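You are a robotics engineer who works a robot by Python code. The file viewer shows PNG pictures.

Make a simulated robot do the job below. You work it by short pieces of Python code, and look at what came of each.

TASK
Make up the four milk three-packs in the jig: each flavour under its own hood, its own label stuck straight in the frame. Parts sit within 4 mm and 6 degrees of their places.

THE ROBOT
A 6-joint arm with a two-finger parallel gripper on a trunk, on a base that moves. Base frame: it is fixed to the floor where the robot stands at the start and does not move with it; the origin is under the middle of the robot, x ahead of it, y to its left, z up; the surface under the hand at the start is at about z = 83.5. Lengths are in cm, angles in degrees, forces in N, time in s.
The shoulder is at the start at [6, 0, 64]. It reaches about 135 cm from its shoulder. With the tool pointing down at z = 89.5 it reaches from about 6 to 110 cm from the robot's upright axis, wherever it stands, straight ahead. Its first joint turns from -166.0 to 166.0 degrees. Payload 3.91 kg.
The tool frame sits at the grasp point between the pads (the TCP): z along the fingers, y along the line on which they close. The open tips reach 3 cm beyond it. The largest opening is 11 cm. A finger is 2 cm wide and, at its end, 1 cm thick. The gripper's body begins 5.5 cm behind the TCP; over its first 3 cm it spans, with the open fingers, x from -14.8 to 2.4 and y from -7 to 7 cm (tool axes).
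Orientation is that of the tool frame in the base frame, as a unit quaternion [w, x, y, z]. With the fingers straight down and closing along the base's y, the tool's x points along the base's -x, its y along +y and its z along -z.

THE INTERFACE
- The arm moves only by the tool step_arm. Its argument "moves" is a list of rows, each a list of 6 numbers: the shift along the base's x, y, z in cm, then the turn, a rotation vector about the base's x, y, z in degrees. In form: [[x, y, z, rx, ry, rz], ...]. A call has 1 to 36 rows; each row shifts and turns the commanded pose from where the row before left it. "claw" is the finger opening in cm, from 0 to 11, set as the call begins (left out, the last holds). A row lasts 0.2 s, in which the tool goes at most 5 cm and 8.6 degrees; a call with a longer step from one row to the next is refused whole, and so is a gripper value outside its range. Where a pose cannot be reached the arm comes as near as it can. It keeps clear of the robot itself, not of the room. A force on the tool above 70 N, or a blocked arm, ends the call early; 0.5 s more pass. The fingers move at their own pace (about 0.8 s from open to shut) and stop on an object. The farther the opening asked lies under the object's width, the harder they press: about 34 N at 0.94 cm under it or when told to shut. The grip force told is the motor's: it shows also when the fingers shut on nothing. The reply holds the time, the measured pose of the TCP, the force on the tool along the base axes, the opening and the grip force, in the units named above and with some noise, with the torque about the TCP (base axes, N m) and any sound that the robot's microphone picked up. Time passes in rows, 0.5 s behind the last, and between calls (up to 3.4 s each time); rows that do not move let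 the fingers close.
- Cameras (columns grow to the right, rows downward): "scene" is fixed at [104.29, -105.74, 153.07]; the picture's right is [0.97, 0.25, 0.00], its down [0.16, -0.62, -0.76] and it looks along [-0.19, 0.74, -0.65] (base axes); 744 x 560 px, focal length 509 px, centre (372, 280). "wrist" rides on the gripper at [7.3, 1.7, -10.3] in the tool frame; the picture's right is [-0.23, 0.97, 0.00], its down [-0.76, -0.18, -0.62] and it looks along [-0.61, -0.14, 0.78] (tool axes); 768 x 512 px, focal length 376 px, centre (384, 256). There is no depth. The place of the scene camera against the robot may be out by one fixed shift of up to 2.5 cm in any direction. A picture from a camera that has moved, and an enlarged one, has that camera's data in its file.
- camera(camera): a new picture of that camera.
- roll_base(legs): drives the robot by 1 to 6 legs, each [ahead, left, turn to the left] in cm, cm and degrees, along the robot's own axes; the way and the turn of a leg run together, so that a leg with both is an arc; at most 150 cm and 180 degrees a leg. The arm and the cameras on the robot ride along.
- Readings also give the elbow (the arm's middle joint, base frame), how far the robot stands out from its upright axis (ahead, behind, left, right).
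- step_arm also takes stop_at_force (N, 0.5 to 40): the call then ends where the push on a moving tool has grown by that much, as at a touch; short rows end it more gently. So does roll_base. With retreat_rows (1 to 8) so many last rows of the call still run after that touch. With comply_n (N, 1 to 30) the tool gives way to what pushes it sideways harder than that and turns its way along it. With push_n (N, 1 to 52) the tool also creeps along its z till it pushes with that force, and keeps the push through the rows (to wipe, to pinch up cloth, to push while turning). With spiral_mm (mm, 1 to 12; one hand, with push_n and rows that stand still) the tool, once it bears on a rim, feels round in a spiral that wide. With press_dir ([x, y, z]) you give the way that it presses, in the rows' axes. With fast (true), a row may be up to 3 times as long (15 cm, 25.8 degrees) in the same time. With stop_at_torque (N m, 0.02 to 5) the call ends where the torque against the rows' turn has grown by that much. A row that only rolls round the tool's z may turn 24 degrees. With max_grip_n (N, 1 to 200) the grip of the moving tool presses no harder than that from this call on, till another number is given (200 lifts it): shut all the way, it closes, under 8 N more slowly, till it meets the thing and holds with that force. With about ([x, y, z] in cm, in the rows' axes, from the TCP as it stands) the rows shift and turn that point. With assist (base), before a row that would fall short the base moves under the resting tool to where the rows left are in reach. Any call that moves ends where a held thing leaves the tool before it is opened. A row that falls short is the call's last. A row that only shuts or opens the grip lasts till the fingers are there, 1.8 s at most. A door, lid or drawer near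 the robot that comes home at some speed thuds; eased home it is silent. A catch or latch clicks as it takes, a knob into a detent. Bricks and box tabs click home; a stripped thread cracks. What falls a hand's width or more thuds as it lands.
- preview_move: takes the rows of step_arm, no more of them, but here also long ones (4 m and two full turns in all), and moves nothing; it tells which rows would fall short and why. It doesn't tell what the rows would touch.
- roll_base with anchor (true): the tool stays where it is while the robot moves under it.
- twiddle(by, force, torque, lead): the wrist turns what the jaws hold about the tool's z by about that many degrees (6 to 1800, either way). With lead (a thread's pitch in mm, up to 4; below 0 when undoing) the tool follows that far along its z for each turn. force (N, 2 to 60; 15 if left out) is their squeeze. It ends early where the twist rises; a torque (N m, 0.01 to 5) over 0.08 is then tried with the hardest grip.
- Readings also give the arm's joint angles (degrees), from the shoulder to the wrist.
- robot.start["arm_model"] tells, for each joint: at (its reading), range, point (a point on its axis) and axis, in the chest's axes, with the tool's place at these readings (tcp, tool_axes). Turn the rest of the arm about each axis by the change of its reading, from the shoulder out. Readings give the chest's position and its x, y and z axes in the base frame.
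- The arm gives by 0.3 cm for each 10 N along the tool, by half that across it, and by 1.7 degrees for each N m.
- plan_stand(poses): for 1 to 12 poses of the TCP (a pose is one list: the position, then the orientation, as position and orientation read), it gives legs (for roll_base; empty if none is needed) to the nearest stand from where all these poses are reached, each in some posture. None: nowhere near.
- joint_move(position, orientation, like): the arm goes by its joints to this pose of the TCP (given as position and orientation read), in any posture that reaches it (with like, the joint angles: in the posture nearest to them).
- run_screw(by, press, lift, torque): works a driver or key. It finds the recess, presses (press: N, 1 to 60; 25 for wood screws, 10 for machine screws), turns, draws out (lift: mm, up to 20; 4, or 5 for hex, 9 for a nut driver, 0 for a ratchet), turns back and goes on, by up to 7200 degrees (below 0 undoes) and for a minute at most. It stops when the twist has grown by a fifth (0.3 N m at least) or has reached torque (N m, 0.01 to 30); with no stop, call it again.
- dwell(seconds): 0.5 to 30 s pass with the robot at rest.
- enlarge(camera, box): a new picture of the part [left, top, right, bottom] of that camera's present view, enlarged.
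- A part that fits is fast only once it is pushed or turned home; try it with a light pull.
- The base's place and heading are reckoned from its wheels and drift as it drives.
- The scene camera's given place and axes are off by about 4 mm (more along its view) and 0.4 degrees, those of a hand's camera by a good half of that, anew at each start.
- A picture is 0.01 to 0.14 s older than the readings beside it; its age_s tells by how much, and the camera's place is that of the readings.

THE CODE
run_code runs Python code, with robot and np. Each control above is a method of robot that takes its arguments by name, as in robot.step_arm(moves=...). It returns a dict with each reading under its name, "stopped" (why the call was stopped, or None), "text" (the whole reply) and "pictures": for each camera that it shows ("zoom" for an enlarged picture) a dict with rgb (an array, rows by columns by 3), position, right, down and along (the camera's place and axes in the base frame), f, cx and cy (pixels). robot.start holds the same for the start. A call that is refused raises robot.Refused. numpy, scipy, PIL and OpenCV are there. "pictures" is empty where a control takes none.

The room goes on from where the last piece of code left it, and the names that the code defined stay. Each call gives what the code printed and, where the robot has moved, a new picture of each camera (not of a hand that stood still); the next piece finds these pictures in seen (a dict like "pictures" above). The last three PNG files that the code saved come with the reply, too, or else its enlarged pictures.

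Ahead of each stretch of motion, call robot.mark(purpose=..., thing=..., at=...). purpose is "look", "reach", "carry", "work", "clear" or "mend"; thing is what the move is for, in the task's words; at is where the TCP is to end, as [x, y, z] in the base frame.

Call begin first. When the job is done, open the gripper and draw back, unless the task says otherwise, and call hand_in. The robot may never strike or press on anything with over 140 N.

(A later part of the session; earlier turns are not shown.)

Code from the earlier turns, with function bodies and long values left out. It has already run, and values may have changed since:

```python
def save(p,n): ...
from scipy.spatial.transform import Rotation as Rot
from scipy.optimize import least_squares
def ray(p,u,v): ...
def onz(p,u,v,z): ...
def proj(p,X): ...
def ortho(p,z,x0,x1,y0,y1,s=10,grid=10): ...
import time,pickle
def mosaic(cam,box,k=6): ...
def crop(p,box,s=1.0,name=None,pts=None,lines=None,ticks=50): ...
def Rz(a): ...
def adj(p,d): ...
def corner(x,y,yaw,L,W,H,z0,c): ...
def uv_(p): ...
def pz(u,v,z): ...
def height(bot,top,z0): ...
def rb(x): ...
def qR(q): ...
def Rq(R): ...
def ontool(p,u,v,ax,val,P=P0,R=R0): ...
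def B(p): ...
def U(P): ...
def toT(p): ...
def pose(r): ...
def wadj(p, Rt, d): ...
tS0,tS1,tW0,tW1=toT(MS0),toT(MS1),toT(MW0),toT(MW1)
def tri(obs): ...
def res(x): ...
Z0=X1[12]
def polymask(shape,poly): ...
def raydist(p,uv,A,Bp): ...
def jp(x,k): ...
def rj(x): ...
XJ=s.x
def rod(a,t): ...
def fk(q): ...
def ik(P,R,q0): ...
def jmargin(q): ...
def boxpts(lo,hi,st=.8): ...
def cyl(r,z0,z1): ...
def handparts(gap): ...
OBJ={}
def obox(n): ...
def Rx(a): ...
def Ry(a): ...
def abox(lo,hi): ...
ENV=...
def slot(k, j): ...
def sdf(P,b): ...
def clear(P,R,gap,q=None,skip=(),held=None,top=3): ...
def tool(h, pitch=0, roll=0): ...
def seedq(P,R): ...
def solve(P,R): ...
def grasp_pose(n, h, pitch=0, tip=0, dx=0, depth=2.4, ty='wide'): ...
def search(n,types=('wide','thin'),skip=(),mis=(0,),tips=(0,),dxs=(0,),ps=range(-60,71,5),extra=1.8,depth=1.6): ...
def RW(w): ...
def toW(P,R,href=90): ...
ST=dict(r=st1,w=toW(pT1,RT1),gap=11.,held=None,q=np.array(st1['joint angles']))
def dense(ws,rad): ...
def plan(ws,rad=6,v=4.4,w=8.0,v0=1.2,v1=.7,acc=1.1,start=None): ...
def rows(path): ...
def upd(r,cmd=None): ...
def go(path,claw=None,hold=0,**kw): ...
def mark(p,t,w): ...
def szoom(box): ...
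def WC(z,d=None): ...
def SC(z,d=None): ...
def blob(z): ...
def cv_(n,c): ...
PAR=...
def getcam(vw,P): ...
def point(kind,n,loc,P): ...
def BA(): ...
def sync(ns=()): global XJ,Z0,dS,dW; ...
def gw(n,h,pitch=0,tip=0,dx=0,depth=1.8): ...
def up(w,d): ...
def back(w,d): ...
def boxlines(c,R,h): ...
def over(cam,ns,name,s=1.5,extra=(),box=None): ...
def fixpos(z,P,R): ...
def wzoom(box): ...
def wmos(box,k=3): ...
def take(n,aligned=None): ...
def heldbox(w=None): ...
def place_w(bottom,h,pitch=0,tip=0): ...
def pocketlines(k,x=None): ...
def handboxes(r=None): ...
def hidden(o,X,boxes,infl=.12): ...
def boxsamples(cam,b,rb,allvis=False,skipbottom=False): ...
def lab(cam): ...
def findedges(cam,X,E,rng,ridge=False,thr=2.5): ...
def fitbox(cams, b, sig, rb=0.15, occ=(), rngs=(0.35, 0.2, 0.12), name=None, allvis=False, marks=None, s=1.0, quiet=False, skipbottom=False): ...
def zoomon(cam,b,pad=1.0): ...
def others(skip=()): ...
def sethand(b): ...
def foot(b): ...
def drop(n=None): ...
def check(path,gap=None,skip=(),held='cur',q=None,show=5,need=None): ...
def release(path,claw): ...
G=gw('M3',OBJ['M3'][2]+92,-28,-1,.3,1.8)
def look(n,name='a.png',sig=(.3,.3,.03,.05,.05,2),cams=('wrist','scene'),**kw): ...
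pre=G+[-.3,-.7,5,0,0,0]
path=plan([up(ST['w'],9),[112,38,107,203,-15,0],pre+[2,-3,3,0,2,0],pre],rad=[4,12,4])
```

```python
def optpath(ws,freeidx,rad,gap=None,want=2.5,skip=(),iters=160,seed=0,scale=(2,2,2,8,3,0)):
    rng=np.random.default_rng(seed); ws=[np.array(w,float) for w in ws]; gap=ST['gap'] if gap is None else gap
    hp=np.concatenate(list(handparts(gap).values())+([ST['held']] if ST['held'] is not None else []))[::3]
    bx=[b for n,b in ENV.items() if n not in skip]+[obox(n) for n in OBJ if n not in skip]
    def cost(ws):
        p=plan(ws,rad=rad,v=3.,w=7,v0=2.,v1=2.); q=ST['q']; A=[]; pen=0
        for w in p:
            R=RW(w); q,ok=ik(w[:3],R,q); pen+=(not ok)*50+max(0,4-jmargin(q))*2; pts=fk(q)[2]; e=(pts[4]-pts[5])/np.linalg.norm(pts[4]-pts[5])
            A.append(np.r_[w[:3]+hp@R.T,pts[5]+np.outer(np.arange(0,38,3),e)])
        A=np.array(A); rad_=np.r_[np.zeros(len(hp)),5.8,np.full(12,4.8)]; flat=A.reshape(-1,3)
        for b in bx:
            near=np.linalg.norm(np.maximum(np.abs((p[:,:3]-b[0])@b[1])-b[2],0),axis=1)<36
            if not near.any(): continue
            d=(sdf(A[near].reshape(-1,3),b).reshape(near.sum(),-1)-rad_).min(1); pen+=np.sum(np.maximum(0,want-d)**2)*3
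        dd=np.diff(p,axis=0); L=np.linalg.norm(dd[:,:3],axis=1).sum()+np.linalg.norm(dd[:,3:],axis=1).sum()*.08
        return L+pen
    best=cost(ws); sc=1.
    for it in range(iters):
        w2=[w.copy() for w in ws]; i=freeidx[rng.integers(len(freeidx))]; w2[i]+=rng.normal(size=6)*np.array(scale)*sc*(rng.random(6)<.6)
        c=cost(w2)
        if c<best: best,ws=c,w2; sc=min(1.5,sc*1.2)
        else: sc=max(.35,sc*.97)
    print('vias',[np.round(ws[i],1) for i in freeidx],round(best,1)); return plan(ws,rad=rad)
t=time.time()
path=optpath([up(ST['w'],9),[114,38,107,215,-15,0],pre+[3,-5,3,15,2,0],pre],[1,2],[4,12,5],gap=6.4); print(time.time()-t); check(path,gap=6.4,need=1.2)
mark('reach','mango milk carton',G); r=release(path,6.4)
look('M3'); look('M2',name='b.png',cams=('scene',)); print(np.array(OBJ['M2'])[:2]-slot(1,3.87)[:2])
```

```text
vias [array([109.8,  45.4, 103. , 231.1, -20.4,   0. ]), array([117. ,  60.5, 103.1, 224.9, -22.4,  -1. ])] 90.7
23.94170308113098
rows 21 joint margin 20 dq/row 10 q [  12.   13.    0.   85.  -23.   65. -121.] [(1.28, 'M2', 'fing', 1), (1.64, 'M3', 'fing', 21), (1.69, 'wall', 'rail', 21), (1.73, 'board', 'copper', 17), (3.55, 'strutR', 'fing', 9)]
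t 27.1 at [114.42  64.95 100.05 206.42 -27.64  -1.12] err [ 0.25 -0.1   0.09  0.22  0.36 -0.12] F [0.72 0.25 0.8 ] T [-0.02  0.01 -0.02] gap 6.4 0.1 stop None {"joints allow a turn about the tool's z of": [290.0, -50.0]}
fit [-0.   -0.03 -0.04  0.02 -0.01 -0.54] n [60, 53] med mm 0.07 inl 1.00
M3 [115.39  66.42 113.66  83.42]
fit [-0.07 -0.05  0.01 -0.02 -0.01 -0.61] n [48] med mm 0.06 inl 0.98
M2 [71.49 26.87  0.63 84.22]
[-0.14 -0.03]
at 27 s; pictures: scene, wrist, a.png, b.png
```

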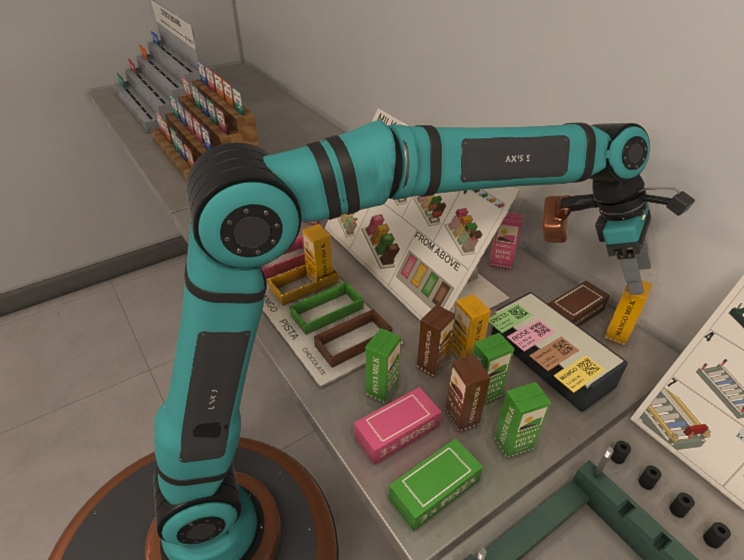

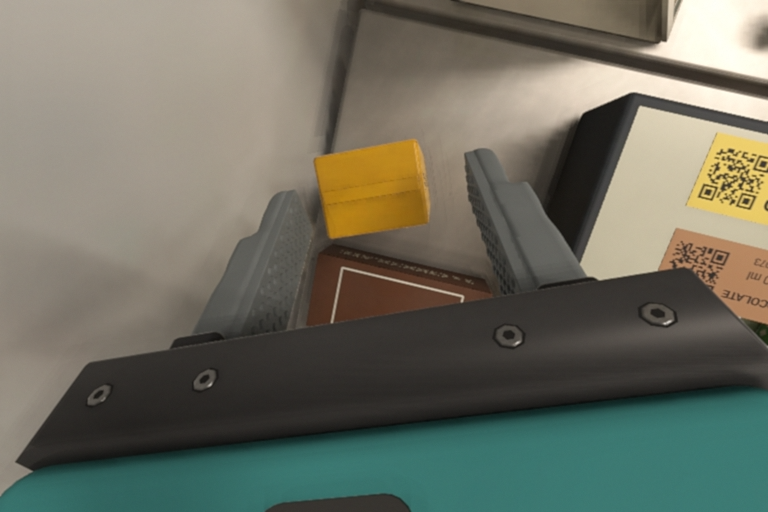

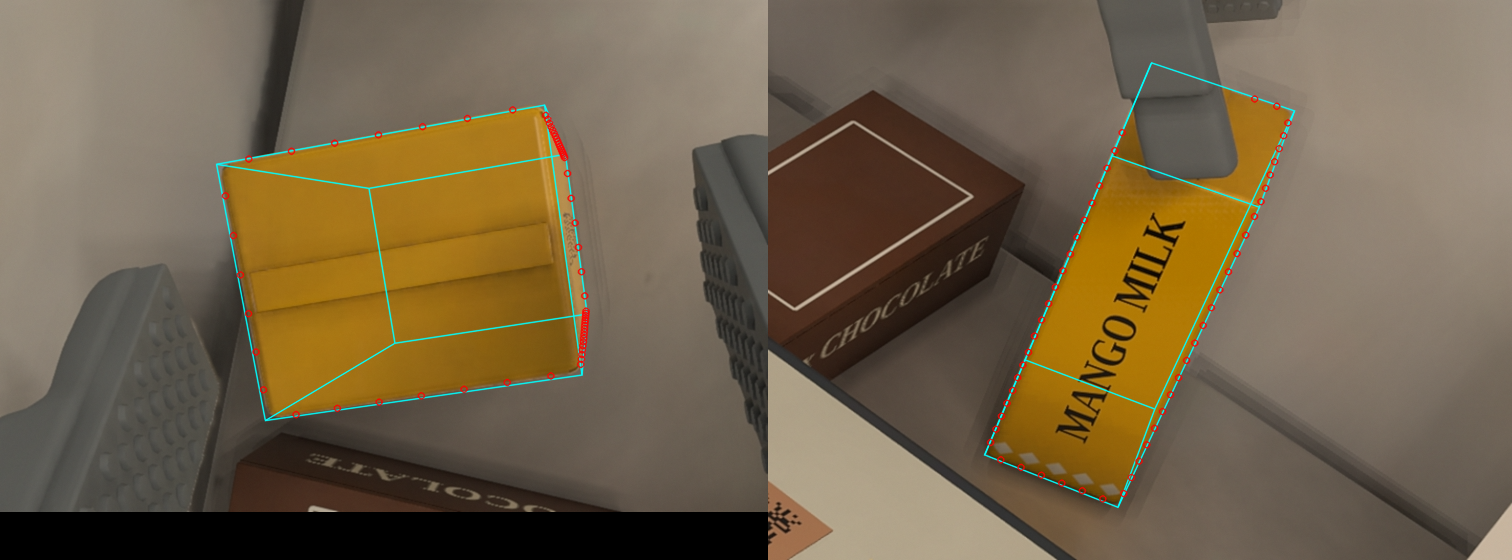

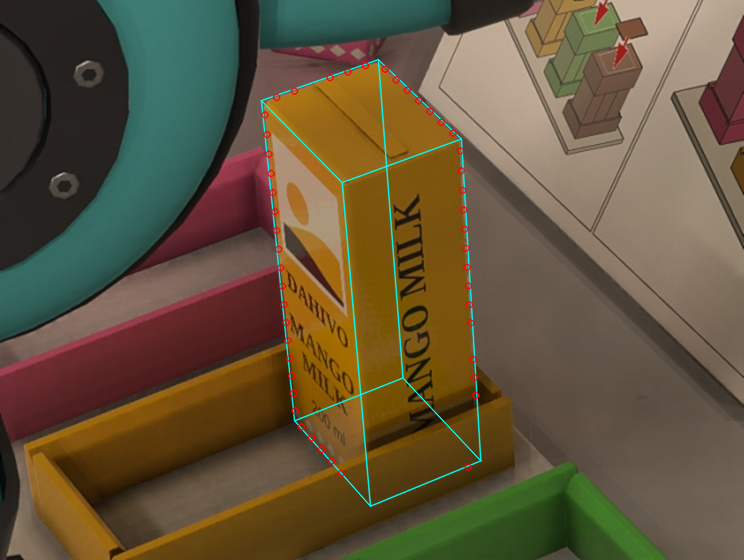

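```python
def resync():
    ST['w']=np.r_[ST['m'][:3],(ST['m'][3:]+ST['w'][3:])/2]
def grip(f=15):
    r=robot.step_arm(moves=[[0]*6],claw=0,max_grip_n=f); upd(r,ST['w']); return r
resync()
G=gw('M3',OBJ['M3'][2]+92,-28,-1,.3,1.8)
path=plan([G],v=2); check(path,skip=('M3',),need=.7); r=go(path); assert not r['stopped']
r=grip(); assert 4.6<r['finger_gap']<4.9
resync(); take('M3')
PW=place_w(slot(1,-.35),270+XJ[2],-28); hov=up(PW,3.6); print(PW)
path=optpath([ST['w']+[.5,-1.5,9,5,0,0],[113,52,110,240,-28,0],[85,24,111,271,-28,0],hov+[0,-1.5,3,0,0,0],hov],[1,2],[4,12,12,2.5],want=2.2,skip=('table',)); check(path,skip=('table',),need=.25,show=7)
```

```text
rows 4 joint margin 50 dq/row 1 q [  12.   14.    0.   88.  -24.   61. -118.] [(0.94, 'wall', 'rail', 4), (2.24, 'disp', 'copper', 4), (3.65, 'board', 'fore', 4), (5.75, 'hC', 'fing', 4), (5.88, 'R2', 'copper', 4)]
t 28.4 at [114.38  65.74  94.93 205.82 -27.66  -1.15] err [-0.11 -0.02  0.01  0.16  0.34 -0.15] F [ 0.65 -1.17 -0.1 ] T [-0.02 -0.03 -0.04] gap 6.4 0.0 stop None {"joints allow a turn about the tool's z of": [290.0, -50.0]}
t 29.9 at [114.35  65.7   94.96 205.94 -27.77  -1.14] err [-0.14 -0.07  0.04  0.28  0.23 -0.14] F [-0.76  0.39  0.4 ] T [-0.11 -0.02 -0.03] gap 4.79 13.8 stop None {'mean force': [-0.03, 0.16, -0.04], "joints allow a turn about the tool's z of": [290.0, -50.0]}
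in hand [-1.51  0.    5.54]
[ 71.74  21.41  95.71 271.09 -28.     0.  ]
vias [array([118. ,  55. , 110. , 212.5, -29.2,   0. ]), array([ 79.9,  20.1, 107.8, 265.5, -24.6,   0. ])] 109.6
rows 22 joint margin 19 dq/row 8 q [ -40.  -30.    0.  125.  -19.   64. -136.] [(0.39, 'M2', 'held', 22), (0.94, 'pk1', 'held', 22), (1.18, 'wall', 'rail', 1), (1.57, 'board', 'copper', 5), (2.05, 'M1', 'held', 12), (2.18, 'C1', 'held', 12), (2.89, 'hC', 'held', 1)]
at 30 s; pictures: scene, wrist
```

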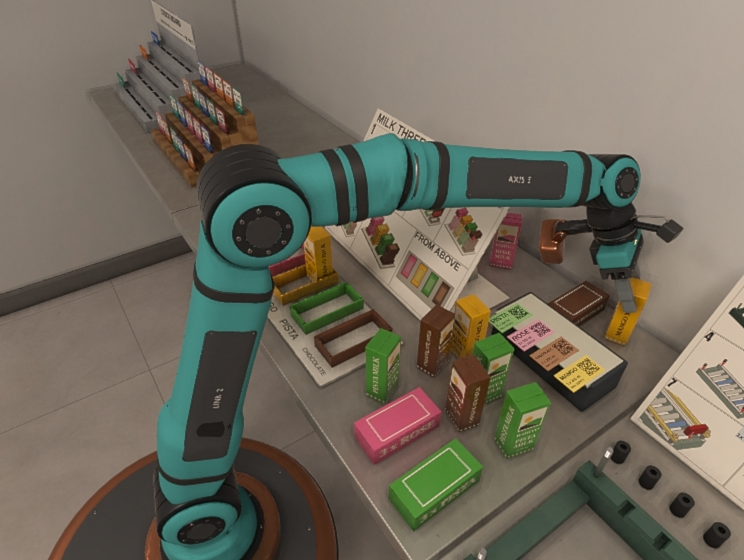

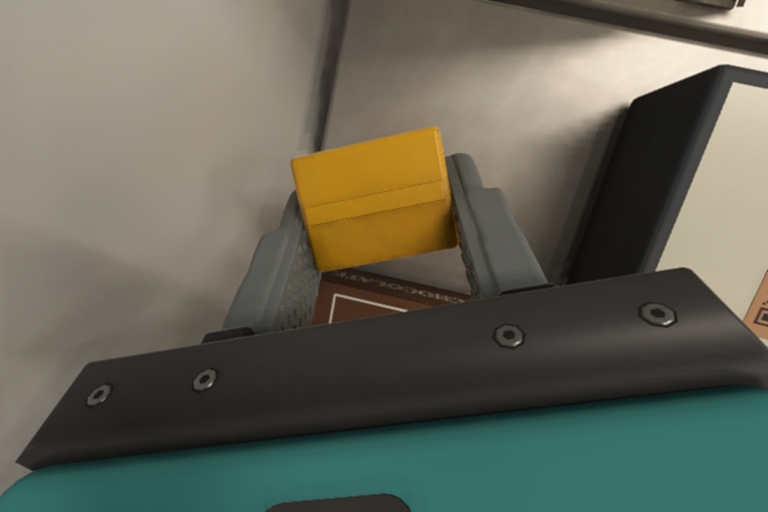

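```python
hov=hov+[0,-.4,0,0,0,0]
path=plan([ST['w']+[.5,-1.5,9,5,0,0],[118.3,55,110.3,214,-28.5,0],[80,20,108.3,267,-27,0],hov+[0,-1.,3,0,0,0],hov],rad=[4,12,12,2.5]); check(path,skip=('table',),need=.6,show=7)
mark('carry','mango milk carton',PW); r=go(path); resync()
def pocketboxes():
    L=[]
    for k in range(4):
        c=slot(k,0)+[0,0,1.33]; R=Rz(XJ[2])
        L+=[(c+R@[s*2.8,0,0],R,np.array([.25,6.43,1.33])) for s in(-1,1)]+[(c+R@[0,s*6.18,0],R,np.array([3.05,.25,1.33])) for s in(-1,1)]
    return L
def others(skip=()): return [obox(n) for n in OBJ if n not in skip]+[ENV['board']]+pocketboxes()
def rel(b,k):
    f=foot(b); t=b[0]+b[1][:,2]*b[2][2]; R=Rz(XJ[2]); y=(np.degrees(np.arctan2(b[1][1,0],b[1][0,0]))-XJ[2]+45)%90-45
    return R.T@(f-slot(k,0)),R.T@(t-slot(k,0)),y
def inhand(k,name='a.png',sig=(.3,.3,.2,1.2,1.2,.6),cams=('wrist','scene'),**kw):
    hb=heldbox(); C=[zoomon(c,hb) for c in cams]; sig=np.array(sig); ax=np.argmax(np.abs(ST['hR'][1])); sig[ax]=.06; sig[1-ax+3]=.3
    b=fitbox(C,hb,sig,occ=handboxes()+others(),name=name,**kw); sethand(b); print('held foot, top, yaw in pocket axes',*rel(b,k)); return b
b=inhand(1); b2=look('M2','b.png',sig=(.15,.15,.03,.05,.05,1)); print(rel(b2,1))
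```

```text
rows 22 joint margin 17 dq/row 8 q [ -41.  -30.    0.  125.  -19.   64. -135.] [(0.79, 'M2', 'held', 22), (0.94, 'pk1', 'held', 22), (1.18, 'wall', 'rail', 1), (1.84, 'board', 'copper', 5), (2.48, 'M1', 'held', 12), (2.53, 'C1', 'held', 12), (2.89, 'hC', 'held', 1)]
t 34.7 at [ 71.88  21.04  99.5  271.05 -27.96   0.04] err [ 0.14  0.04  0.19 -0.03  0.04  0.04] F [ 0.91 -0.26 -1.8 ] T [-0.03  0.01 -0.02] gap 4.79 13.3 stop None {"joints allow a turn about the tool's z of": [300.0, -30.0]}
fit [ 0.11  0.19 -0.02  0.1  -0.46 -0.56] n [19, 46] med mm 0.15 inl 0.82
held foot, top, yaw in pocket axes [-0.01 -0.92  3.76] [ 0.08 -0.91 15.56] -0.5889992092747889
fit [ 0.25 -0.12  0.2  -0.    0.01 -0.42] n [23, 29] med mm 0.12 inl 0.90
M2 [71.74 26.75  0.21 84.42]
(array([0.1 , 3.72, 0.21]), array([ 0.1 ,  3.72, 12.01]), np.float64(-0.8767412102350463))
at 35 s; pictures: scene, wrist, a.png, b.png
```

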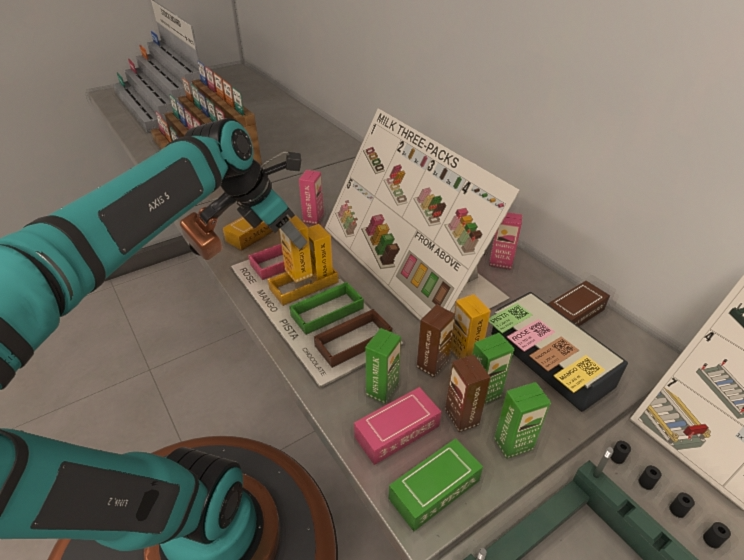

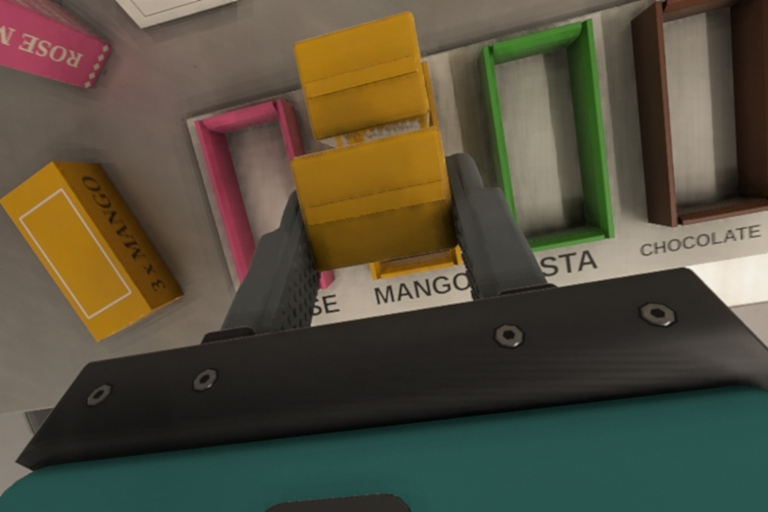

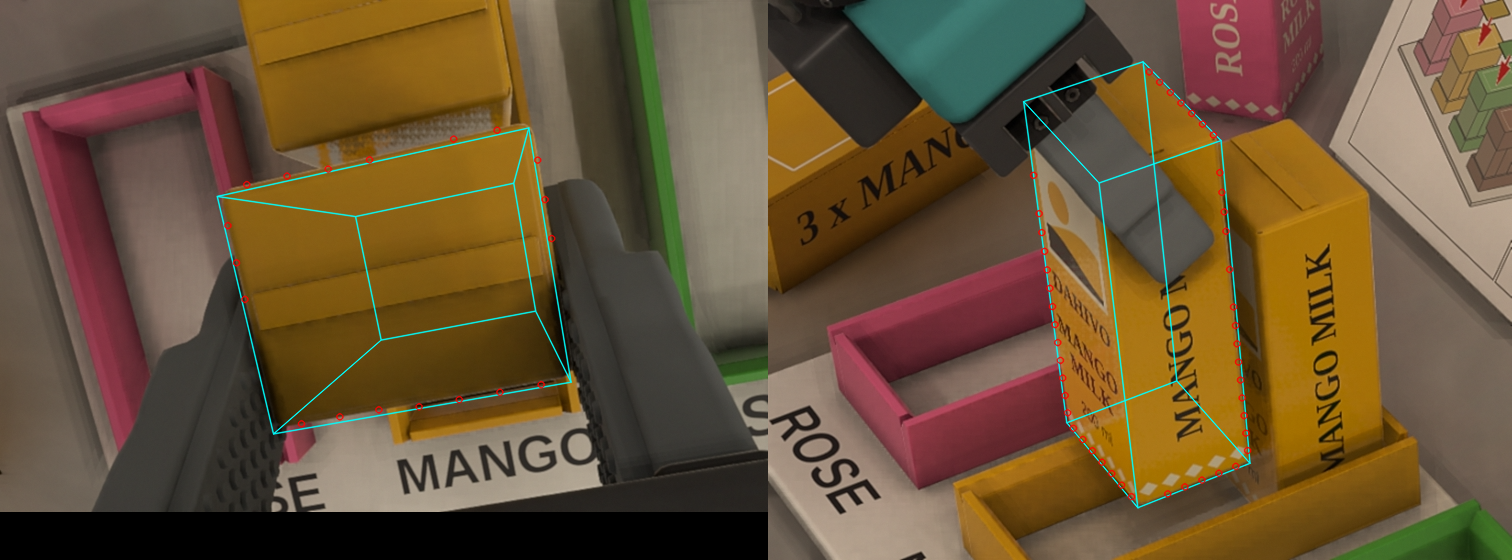

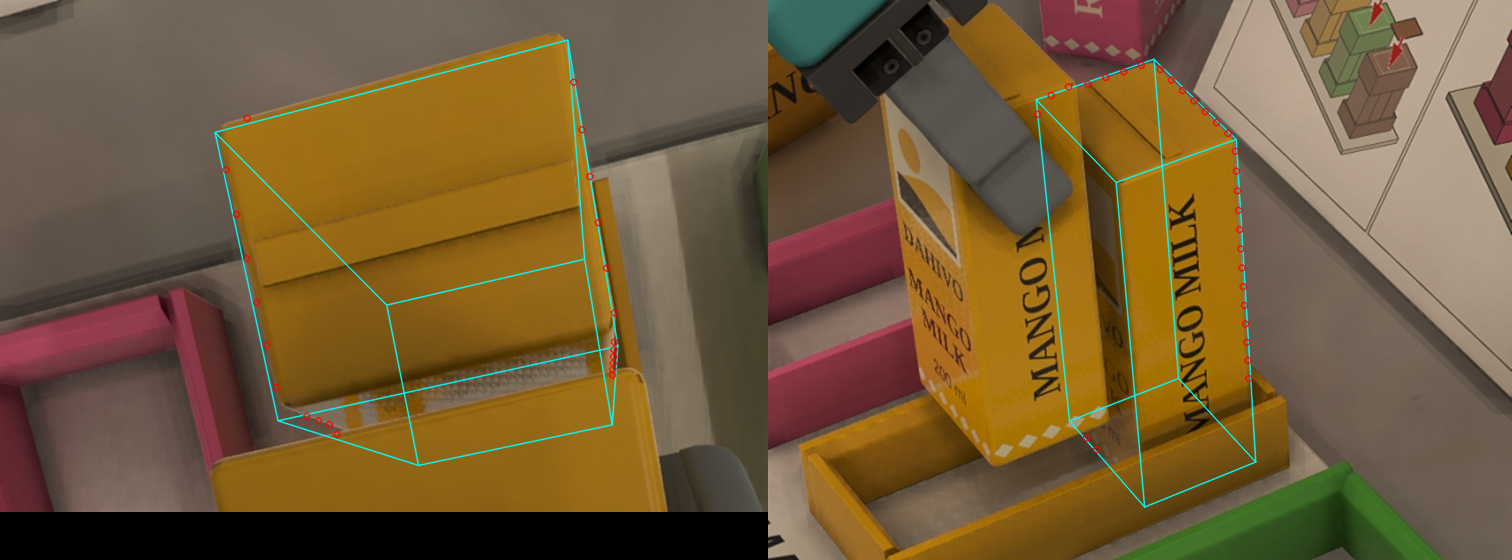

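```python
def pocket_edges():
    L=[];E=[]
    for k in range(4):
        p=jp(XJ,k)
        for a,b in ((0,1),(1,2),(2,3),(3,0)):
            n=12 if a in(0,2) else 5
            for t in np.linspace(.12,.88,n): L.append(p[a]+(p[b]-p[a])*t); E.append((p[b]-p[a])/np.linalg.norm(p[b]-p[a]))
    return np.array(L),np.array(E)
def locate(cam,occ,name=None,sig=(.2,.2,.1,.15,.15,.15)):
    # camera pose correction from the silhouettes of the pockets
    X=[];E=[]
    for k in range(4):
        b=(slot(k,0)+[0,0,XJ[6]/2],Rz(XJ[2]),np.array([XJ[5],XJ[4],XJ[6]])/2); L,e=boxsamples(cam,b,.001); x=b[0]+L@b[1].T
        oc=[ENV['pk%d'%j] for j in range(4) if j!=k]+list(occ); v=~hidden(cam['position'],x,oc); X.append(x[v]);E.append(e[v]@b[1].T)
    X=np.concatenate(X);E=np.concatenate(E); d=np.zeros(6)
    for rng in (.35,.15,.08):
        ok,uv,n,ppc=findedges(adj(cam,d),X,E,rng)
        s=least_squares(lambda d:np.r_[((proj(adj(cam,d),X[ok])-uv[ok])*n[ok]).sum(1)/ppc[ok]/.03,d/np.array(sig)],d,loss='cauchy'); d=s.x
    print('locate',d,ok.sum(),'med mm %.2f'%(np.median(np.abs(s.fun[:-6]))*.3))
    if name: crop(cam,[0,0,*cam['rgb'].shape[1::-1]],1,name,pts=uv[ok],ticks=0)
    return d
OBJ['M2']=[71.49,26.87,.63,84.21]
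Wm=WC(wmos([150,0,768,300],2)); occ=handboxes()+[heldbox(),obox('M2')]
dl=locate(Wm,occ,'a.png')
Sm=SC(szoom([235,215,400,375])); dls=locate(Sm,occ+[obox('P1')],'b.png',sig=(.2,.2,.01,.01,.01,.01))
hb=heldbox()
for cam in (Wm,adj(Wm,dl),Sm):
    print(rel(fitbox([cam],obox('M2'),(.3,.3,.01,.05,.05,1),occ=handboxes()+[hb]+pocketboxes()),1))
    print('   held',rel(fitbox([cam],hb,(.3,.3,.03,.5,.3,.5),occ=handboxes()+pocketboxes()),1))
```

```text
locate [-0.37 -0.09 -0.08  0.08 -0.44  0.01] 132 med mm 0.14
locate [-0.1   0.06  0.    0.   -0.04  0.01] 193 med mm 0.06
fit [ 0.25  0.1   0.   -0.    0.    0.65] n [28] med mm 0.10 inl 1.00
(array([0.11, 3.94, 0.  ]), array([ 0.11,  3.94, 11.8 ]), np.float64(0.19727344356907395))
fit [-0.06 -0.06  0.14  0.02  0.03 -0.31] n [20] med mm 0.14 inl 1.00
   held (array([ 0.05, -0.86,  3.9 ]), array([ 0.13, -0.85, 15.7 ]), np.float64(-0.9016722292141708))
fit [ 0.01  0.01  0.   -0.   -0.    0.58] n [27] med mm 0.09 inl 1.00
(array([-0.14,  3.85,  0.  ]), array([-0.14,  3.85, 11.8 ]), np.float64(0.12258235784565841))
fit [ 0.22  0.    0.02 -0.01  0.04 -0.28] n [22] med mm 0.13 inl 1.00
   held (array([-0.23, -0.92,  3.78]), array([-0.15, -0.92, 15.58]), np.float64(-0.8644113636472923))
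fit [-0.04  0.01  0.   -0.01  0.    0.27] n [25] med mm 0.04 inl 1.00
(array([-0.19,  3.85, -0.  ]), array([-0.19,  3.85, 11.8 ]), np.float64(-0.1919853955591151))
fit [ 0.06  0.01  0.   -0.    1.24 -0.06] n [47] med mm 0.04 inl 1.00
   held (array([ 0.05, -0.93,  3.77]), array([-0.12, -0.92, 15.56]), np.float64(-0.6479121759608404))
at 35 s; pictures: a.png, b.png
```

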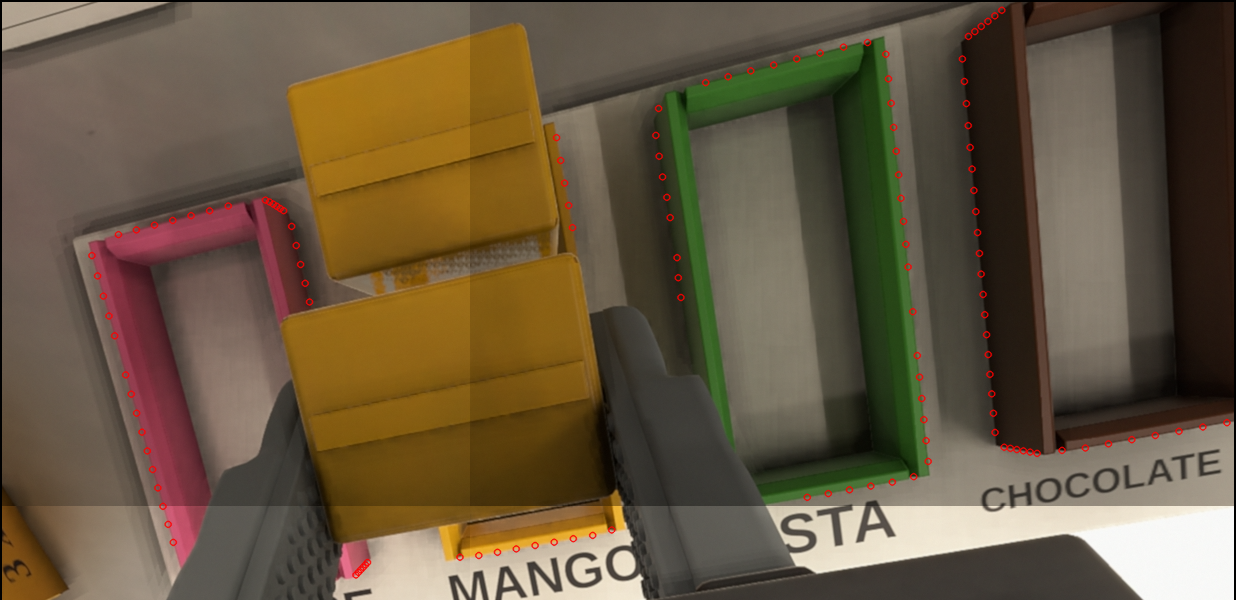

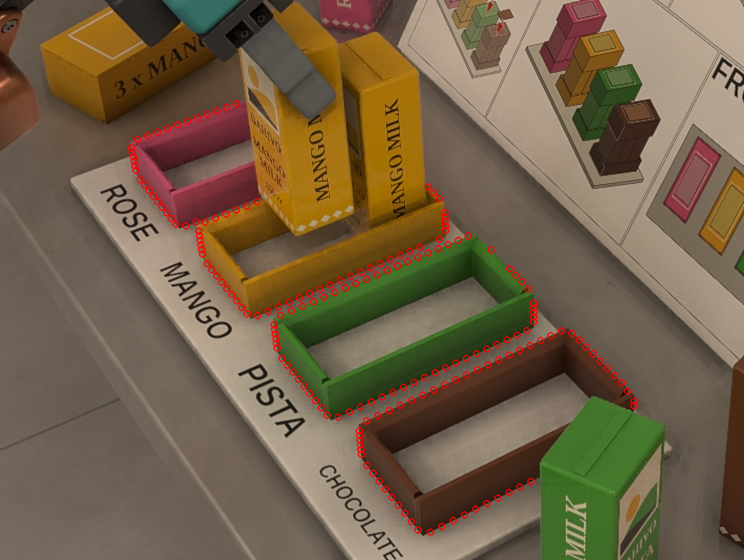

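```python
S0c=SC(tS0); lab(S0c)
start={n:list(PAR['o'+n])+[Z0] for n in ('P1','C1','C2','P3','M3','R1','M2')}
CW,CT=4.8,3.8
for H_ in (11.8,11.9,12.0):
  for rb in (.1,.15,.2):
    tot=[]
    for n,o in start.items():
        b=(np.array([o[0],o[1],Z0+H_/2]),Rz(o[2]),np.array([CW,CT,H_])/2); occ=[obox(m) for m in OBJ if m!=n and m[0]!='h' and m!='M2']
        b=fitbox([S0c],b,(.3,.3,.001,.01,.01,2),rb=rb,occ=occ,quiet=True,rngs=(.2,.12))
        L,E=boxsamples(S0c,b,rb); X=b[0]+L@b[1].T; v=~hidden(S0c['position'],X,occ); ok,uv,nn,ppc=findedges(S0c,X[v],E[v]@b[1].T,.1)
        tot+=list((((proj(S0c,X[v])-uv)*nn).sum(1)/ppc)[ok])
    print(H_,rb,'%.3f %.3f'%(np.mean(np.minimum(np.abs(tot),.06))*10,np.median(np.abs(tot))*10))
```

```text
11.8 0.1 0.205 0.103
11.8 0.15 0.191 0.124
11.8 0.2 0.181 0.112
11.9 0.1 0.215 0.093
11.9 0.15 0.228 0.166
11.9 0.2 0.177 0.113
12.0 0.1 0.219 0.115
12.0 0.15 0.208 0.087
12.0 0.2 0.205 0.097
at 35 s; pictures: none, as the robot has not moved
```

```python
CHt=11.9; ST['hh']=np.array([CW,CT,CHt])/2
def lower(d,dyaw=0,dpitch=0,dtip=0,force=5,first=.8):
    # d: shift of the foot in pocket axes; sideways part mostly done above the rim
    d=Rz(XJ[2])@np.array(d,float); w0=ST['w']; w1=w0+np.r_[d,dyaw,dpitch,dtip]
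    f0=foot(heldbox(w0)); w1[:3]+=f0+d-foot(heldbox(w1))
    mid=w0+(w1-w0)*first; mid[2]=w0[2]-.7; mid2=w1.copy(); mid2[2]=w0[2]-2.
    r=go(plan([mid,mid2,w1],rad=.5,v=1.2,v0=.6,v1=.3),stop_at_force=force); print('left to go',w1[:3]-ST['m'][:3]); return r
r=lower([.05,.9,-3.8],dyaw=.6)
Sm=SC(szoom([250,200,374,315])); crop(Sm,[0,0,744,560],1.3,'a.png');
```

```text
t 36.8 at [ 72.01  21.94  95.75 271.5  -28.07  -0.06] err [ 0.08 -0.01  0.05 -0.17 -0.09 -0.08] F [-1.94  2.16  0.4 ] T [0.05 0.1  0.01] gap 4.79 14.0 stop None {"joints allow a turn about the tool's z of": [300.0, -30.0]}
left to go [-0.08  0.01 -0.05]
at 37 s; pictures: scene, wrist, a.png
```

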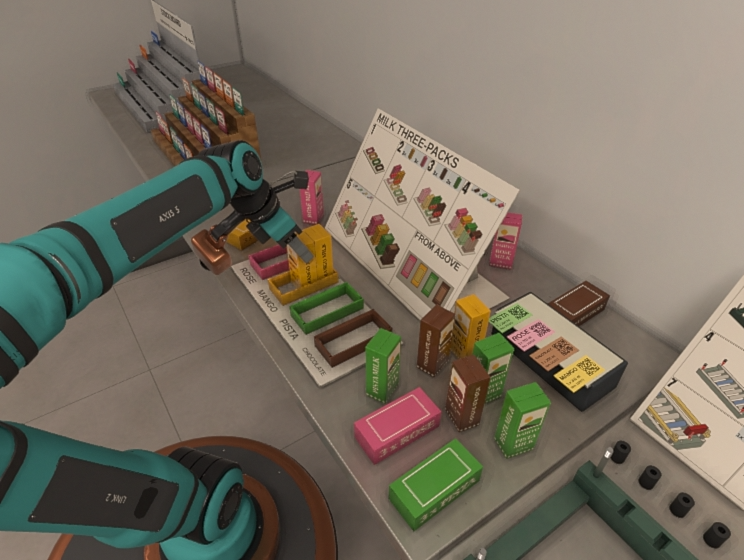

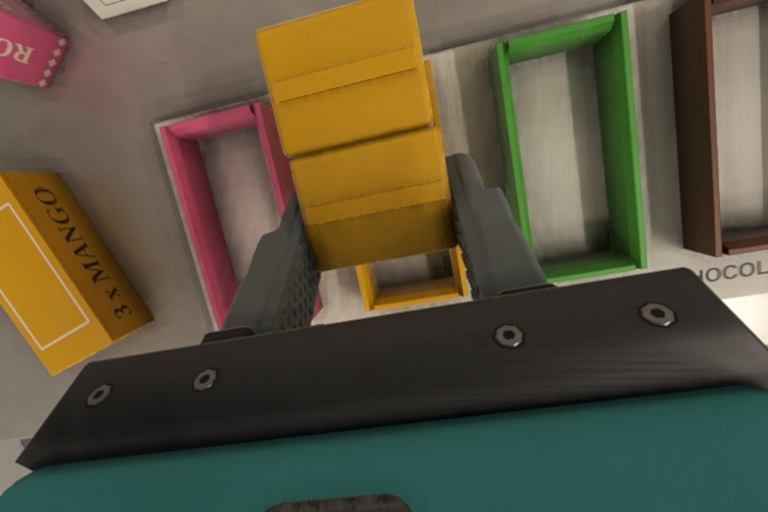

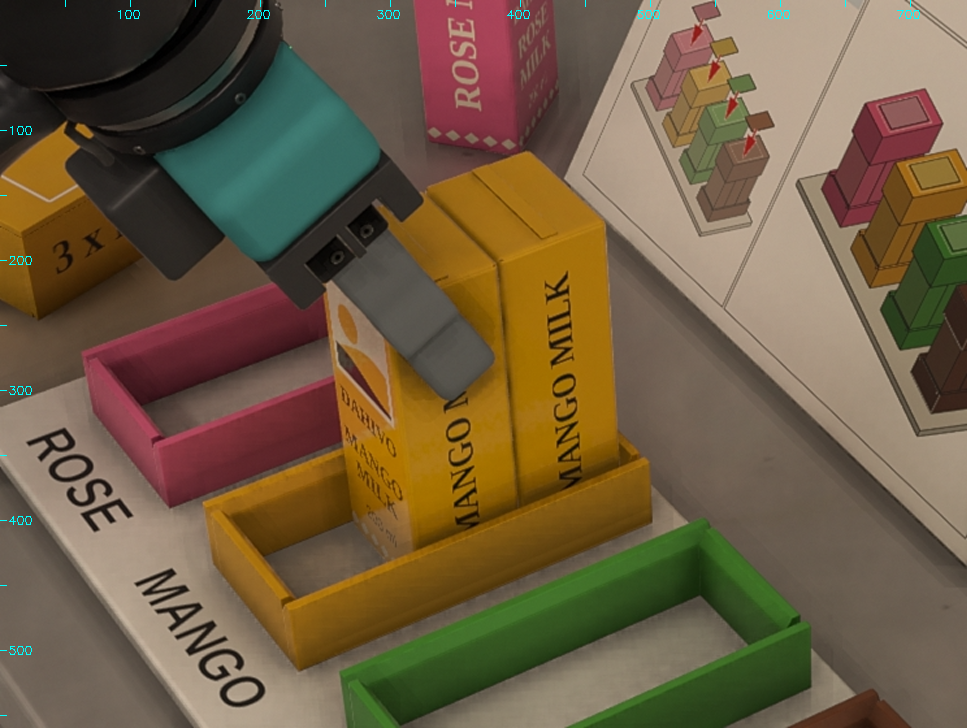

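```python
def seat(n,k,j,du=0):
    s_=slot(k,j)+Rz(XJ[2])@[du,0,0]; OBJ[n]=[s_[0],s_[1],XJ[2],s_[2]]; ST['held']=None
seat('M3',1,0,-.05); seat('M2',1,3.85,-.1); resync()
G=gw('M1',OBJ['M1'][2]+90,0,0,0,2.0); pre=up(G,5.2)
path=optpath([back(ST['w'],6)+[0,0,1,0,0,0],[86,26,104,190,-10,0],up(pre,2.5)+[0,-1,0,8,0,0],pre],[1],[3,12,2.5],gap=6.4,want=2.,iters=50); check(path,gap=6.4,need=.5)
mark('reach','mango milk carton',G); r=release(path,6.4); resync()
look('M1');
```

```text
vias [array([ 92.5,  27.5, 101.4, 133.3,  16.8,   0. ])] 79.1
rows 29 joint margin 19 dq/row 7 q [ 14.  -8.   0. 105.   0.  82.  -8.] [(0.45, 'M3', 'fing', 2), (0.79, 'board', 'copper', 26), (1.22, 'M2', 'fing', 1), (2.06, 'M1', 'fing', 29), (3.32, 'P2', 'fing', 29)]
Traceback (most recent call last):
  File "code45", line 6, in <module>
    path=optpath([back(ST['w'],6)+[0,0,1,0,0,0],[86,26,104,190,-10,0],up(pre,2.5)+[0,-1,0,8,0,0],pre],[1],[3,12,2.5],gap=6.4,want=2.,iters=50); check(path,gap=6.4,need=.5)
                                                                                                                                                ~~~~~^^^^^^^^^^^^^^^^^^^^^^
  File "code36", line 10, in check
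    if need is not None: assert W_[0][0]>=need and jm>0,'too close'
                                ^^^^^^^^^^^^^^^^^^^^^^^
AssertionError: too close
at 37 s; pictures: none, as the robot has not moved
```

```python
path=plan([back(ST['w'],7.5),[102,30,103,105,0,0],up(pre,1.5)+[0,-1,0,0,0,0],pre],rad=[2.5,6,2]); check(path,gap=6.4,need=.55)
mark('reach','mango milk carton',G); r=release(path,6.4); resync()
look('M1');
```

```text
rows 29 joint margin 19 dq/row 7 q [ 14.  -8.   0. 105.   0.  82.  -8.] [(0.47, 'M3', 'fing', 1), (1.27, 'M2', 'fing', 1), (2.06, 'M1', 'fing', 29), (2.46, 'board', 'copper', 26), (3.32, 'P2', 'fing', 29)]
Traceback (most recent call last):
  File "code46", line 2, in <module>
    path=plan([back(ST['w'],7.5),[102,30,103,105,0,0],up(pre,1.5)+[0,-1,0,0,0,0],pre],rad=[2.5,6,2]); check(path,gap=6.4,need=.55)
                                                                                                      ~~~~~^^^^^^^^^^^^^^^^^^^^^^^
  File "code36", line 10, in check
    if need is not None: assert W_[0][0]>=need and jm>0,'too close'
                                ^^^^^^^^^^^^^^^^^^^^^^^
AssertionError: too close
at 37 s; pictures: none, as the robot has not moved
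```

```python
mark('reach','mango milk carton',G); r=release(path,6.4); resync()
look('M1');
```

```text
t 43.8 at [103.2   39.07 100.21  83.94   0.11  -0.04] err [-0.16 -0.11 -0.05 -0.03  0.11 -0.04] F [ 0.26 -0.44  0.5 ] T [ 0.    0.03 -0.02] gap 6.39 0.1 stop None {"joints allow a turn about the tool's z of": [180.0, -160.0]}
fit [-0.03  0.1  -0.14 -0.    0.02 -0.15] n [50, 23] med mm 0.06 inl 0.89
M1 [103.34  39.28  -6.17  83.31]
at 44 s; pictures: scene, wrist, a.png
```

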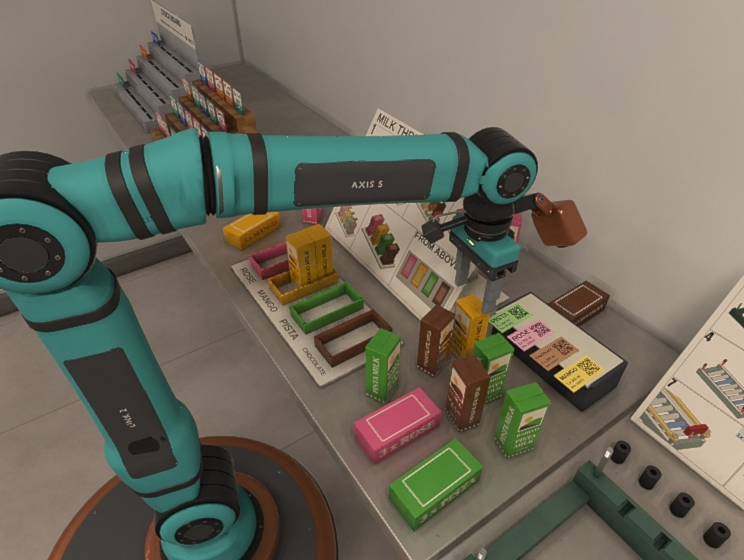

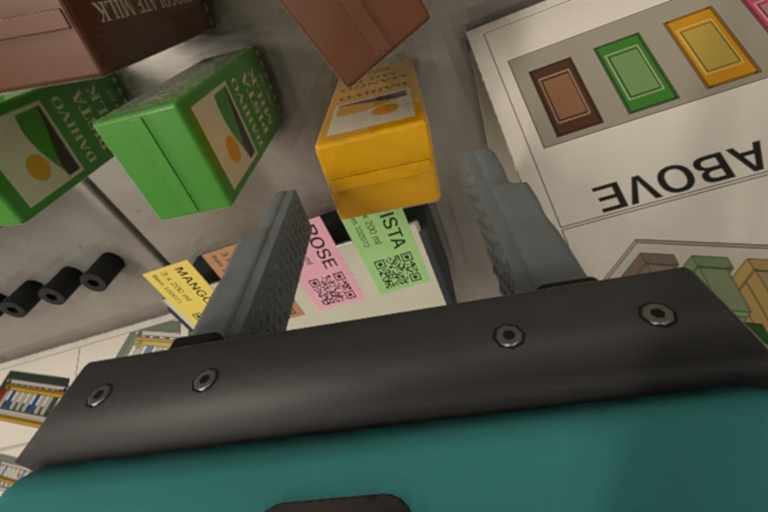

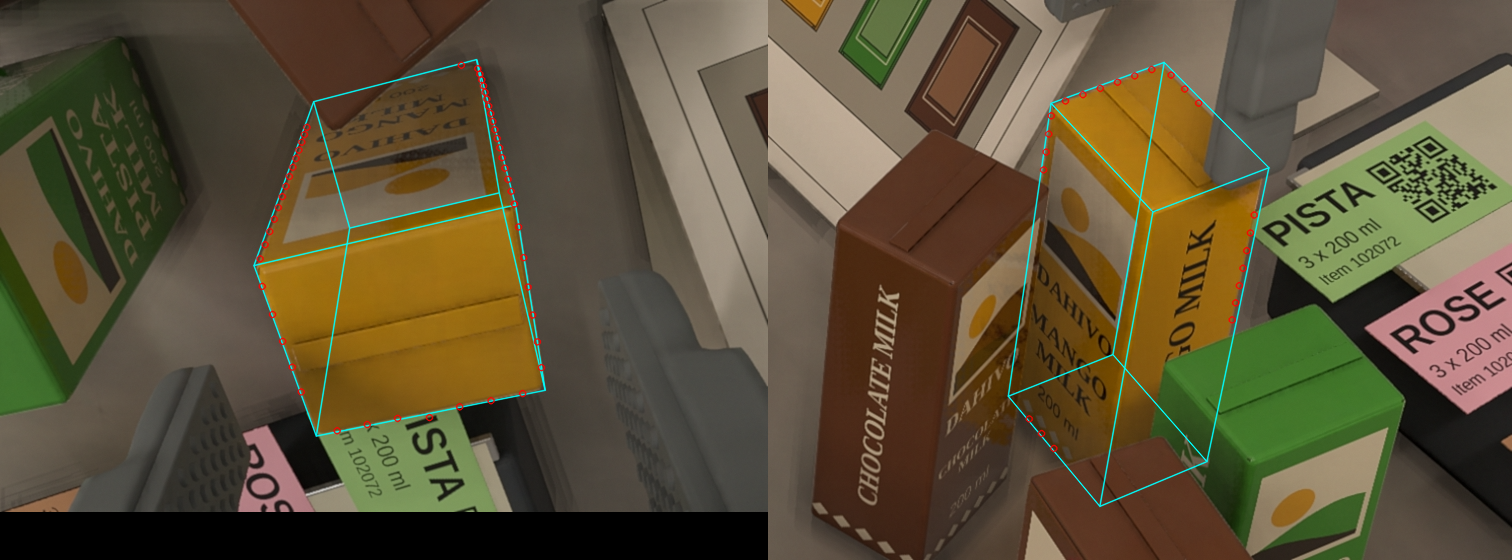

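```python
OBJ['M1'][3]=Z0
G=gw('M1',OBJ['M1'][2]+90,0,0,0,2.0)
path=plan([G],v=2.2); check(path,skip=('M1',),need=1); r=go(path); assert not r['stopped']
r=grip(); assert 4.6<r['finger_gap']<4.9
resync(); take('M1')
PW=place_w(slot(1,-3.87),90+XJ[2]); hov=up(PW,3.7)+[0,-.6,0,0,0,0]
path=plan([up(ST['w'],14.5),[88,24,110,88,0,0],hov+[0,-.8,4,0,0,0],hov],rad=[2,8,4]); check(path,skip=('table',),need=.5,show=7)
```

```text
rows 4 joint margin 33 dq/row 2 q [ 14.  -7.   0. 110.   0.  77.  -8.] [(2.21, 'board', 'fing', 4), (2.26, 'P2', 'fing', 4), (3.17, 'disp', 'fing', 4), (3.8, 'C1', 'fing', 1), (6.71, 'C2', 'fing', 3)]
t 45.0 at [103.43  39.43  94.94  83.94  -0.     0.  ] err [ 0.09  0.15 -0.12  0.12 -0.    0.  ] F [ 0.04 -0.64  0.6 ] T [ 0.01 -0.02 -0.02] gap 6.39 0.1 stop None {"joints allow a turn about the tool's z of": [180.0, -160.0]}
t 46.1 at [103.4   39.45  94.98  83.94  -0.15  -0.07] err [ 0.06  0.17 -0.08  0.12 -0.15 -0.07] F [0.07 0.07 0.2 ] T [ 0.01 -0.01  0.01] gap 4.77 13.5 stop None {'mean force': [0.35, -0.35, 0.16], "joints allow a turn about the tool's z of": [180.0, -160.0]}
in hand [0.17 0.   5.57]
rows 17 joint margin 20 dq/row 7 q [-33. -24.   0. 119.   0.  85.  32.] [(-0.05, 'M3', 'held', 13), (1.04, 'pk1', 'held', 17), (1.49, 'disp', 'held', 1), (1.69, 'C1', 'held', 5), (3.03, 'P2', 'fing', 1), (3.14, 'board', 'fing', 1), (3.41, 'M2', 'held', 13)]
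Traceback (most recent call last):
  File "code48", line 8, in <module>
    path=plan([up(ST['w'],14.5),[88,24,110,88,0,0],hov+[0,-.8,4,0,0,0],hov],rad=[2,8,4]); check(path,skip=('table',),need=.5,show=7)
                                                                                          ~~~~~^^^^^^^^^^^^^^^^^^^^^^^^^^^^^^^^^^^^^
  File "code36", line 10, in check
    if need is not None: assert W_[0][0]>=need and jm>0,'too close'
                                ^^^^^^^^^^^^^^^^^^^^^^^
AssertionError: too close
at 46 s; pictures: scene, wrist
```

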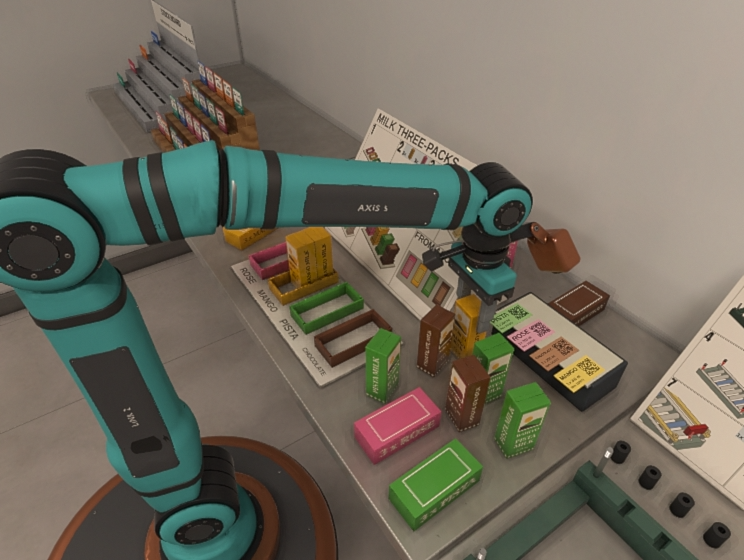

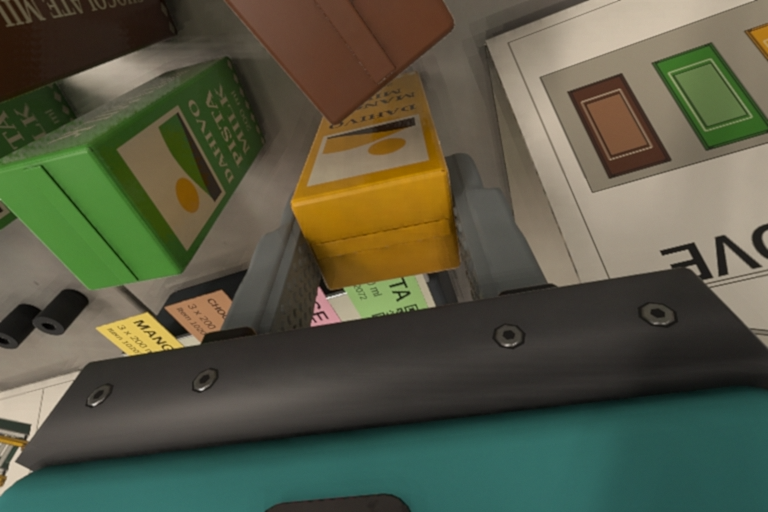

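```python
def resync(k=.4): ST['w']=ST['w']+(ST['m']-ST['w'])*k
def hover(k,nb=None,name='a.png'):
    hb=heldbox(); occ=handboxes()+[hb]+[obox(n) for n in OBJ]
    Wm=WC(wzoom([130,0,640,340])); d=locate(Wm,occ); Wc=adj(Wm,d)
    Sm=zoomon('scene',hb,3); Sc=adj(Sm,[-.06,.05,0,0,0,0]); out=[]
    sig=np.array([.3,.3,.08,1.,1.,.6]); ax=np.argmax(np.abs(ST['hR'][1])); sig[ax]=.2; sig[1-ax+3]=.35
    # wrist: first in the hand's own frame, then carried over by the located camera
    sw=sig.copy(); sw[ax]=.04; sw[1-ax+3]=.2
    b=fitbox([Wm],hb,sw,rb=.17,occ=handboxes()+others(),quiet=True); sethand(b); Rd=Rot.from_rotvec(np.radians(d[3:])).as_matrix()
    bw=(Wc['position']+Rd@(b[0]-Wm['position']),Rd@b[1],b[2]); print('wrist ',*rel(bw,k))
    bs=fitbox([Sc],bw,sig*.5,rb=.17,occ=handboxes()+others(),quiet=True); print('scene ',*rel(bs,k))
    bb=fitbox([Wc,Sc],bw,sig,rb=.17,occ=handboxes()+others(),name=name); print('both  ',*rel(bb,k))
    if nb:
        for c,nm in ((Wc,'w'),(Sc,'s')):
            try: print('  nb',nm,*rel(fitbox([c],obox(nb),(.1,.2,.01,.05,.05,.5),rb=.17,occ=handboxes()+[hb]+others((nb,)),quiet=True),k))
            except Exception as e: print('  nb',nm,'not seen')
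    return bb
path=plan([up(ST['w'],15),[88,20,110,88,0,0],hov+[0,-2.5,4,0,0,0],hov],rad=[2,8,3]); check(path,skip=('table',),need=.5,show=7)
mark('carry','mango milk carton',PW); r=go(path); resync(); b=hover(1,'M3')
```

```text
rows 17 joint margin 19 dq/row 8 q [-33. -24.   0. 119.   0.  85.  32.] [(0.67, 'M3', 'held', 17), (1.04, 'pk1', 'held', 17), (1.49, 'disp', 'held', 1), (1.83, 'C1', 'held', 1), (3.03, 'P2', 'fing', 1), (3.14, 'board', 'fing', 1), (4.18, 'pk0', 'held', 17)]
t 50.0 at [71.96 18.77 99.21 91.18 -0.15 -0.06] err [ 0.18  0.05 -0.22  0.09 -0.15 -0.06] F [-0.3  -0.27 -2.1 ] T [-0.01  0.01  0.01] gap 4.77 13.0 stop None {"joints allow a turn about the tool's z of": [140.0, -200.0]}
locate [-0.23 -0.09  0.19 -0.05  0.03  0.  ] 152 med mm 0.13
wrist  [-0.06 -4.53  3.64] [-0.07 -4.54 15.54] -0.2280425596677631
scene  [-0.17 -4.52  3.63] [-0.16 -4.5  15.53] -0.3063224164333036
fit [-0.   -0.01  0.04 -0.03  0.03 -0.05] n [53, 38] med mm 0.08 inl 0.99
both   [-0.07 -4.54  3.68] [-0.07 -4.54 15.58] -0.2764817547009599
  nb w [-0.05  0.    0.  ] [-0.05  0.   11.9 ] 0.0
  nb s [ 0.02  0.11 -0.  ] [ 0.02  0.11 11.9 ] -0.05007530357026724
at 50 s; pictures: scene, wrist, a.png
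```

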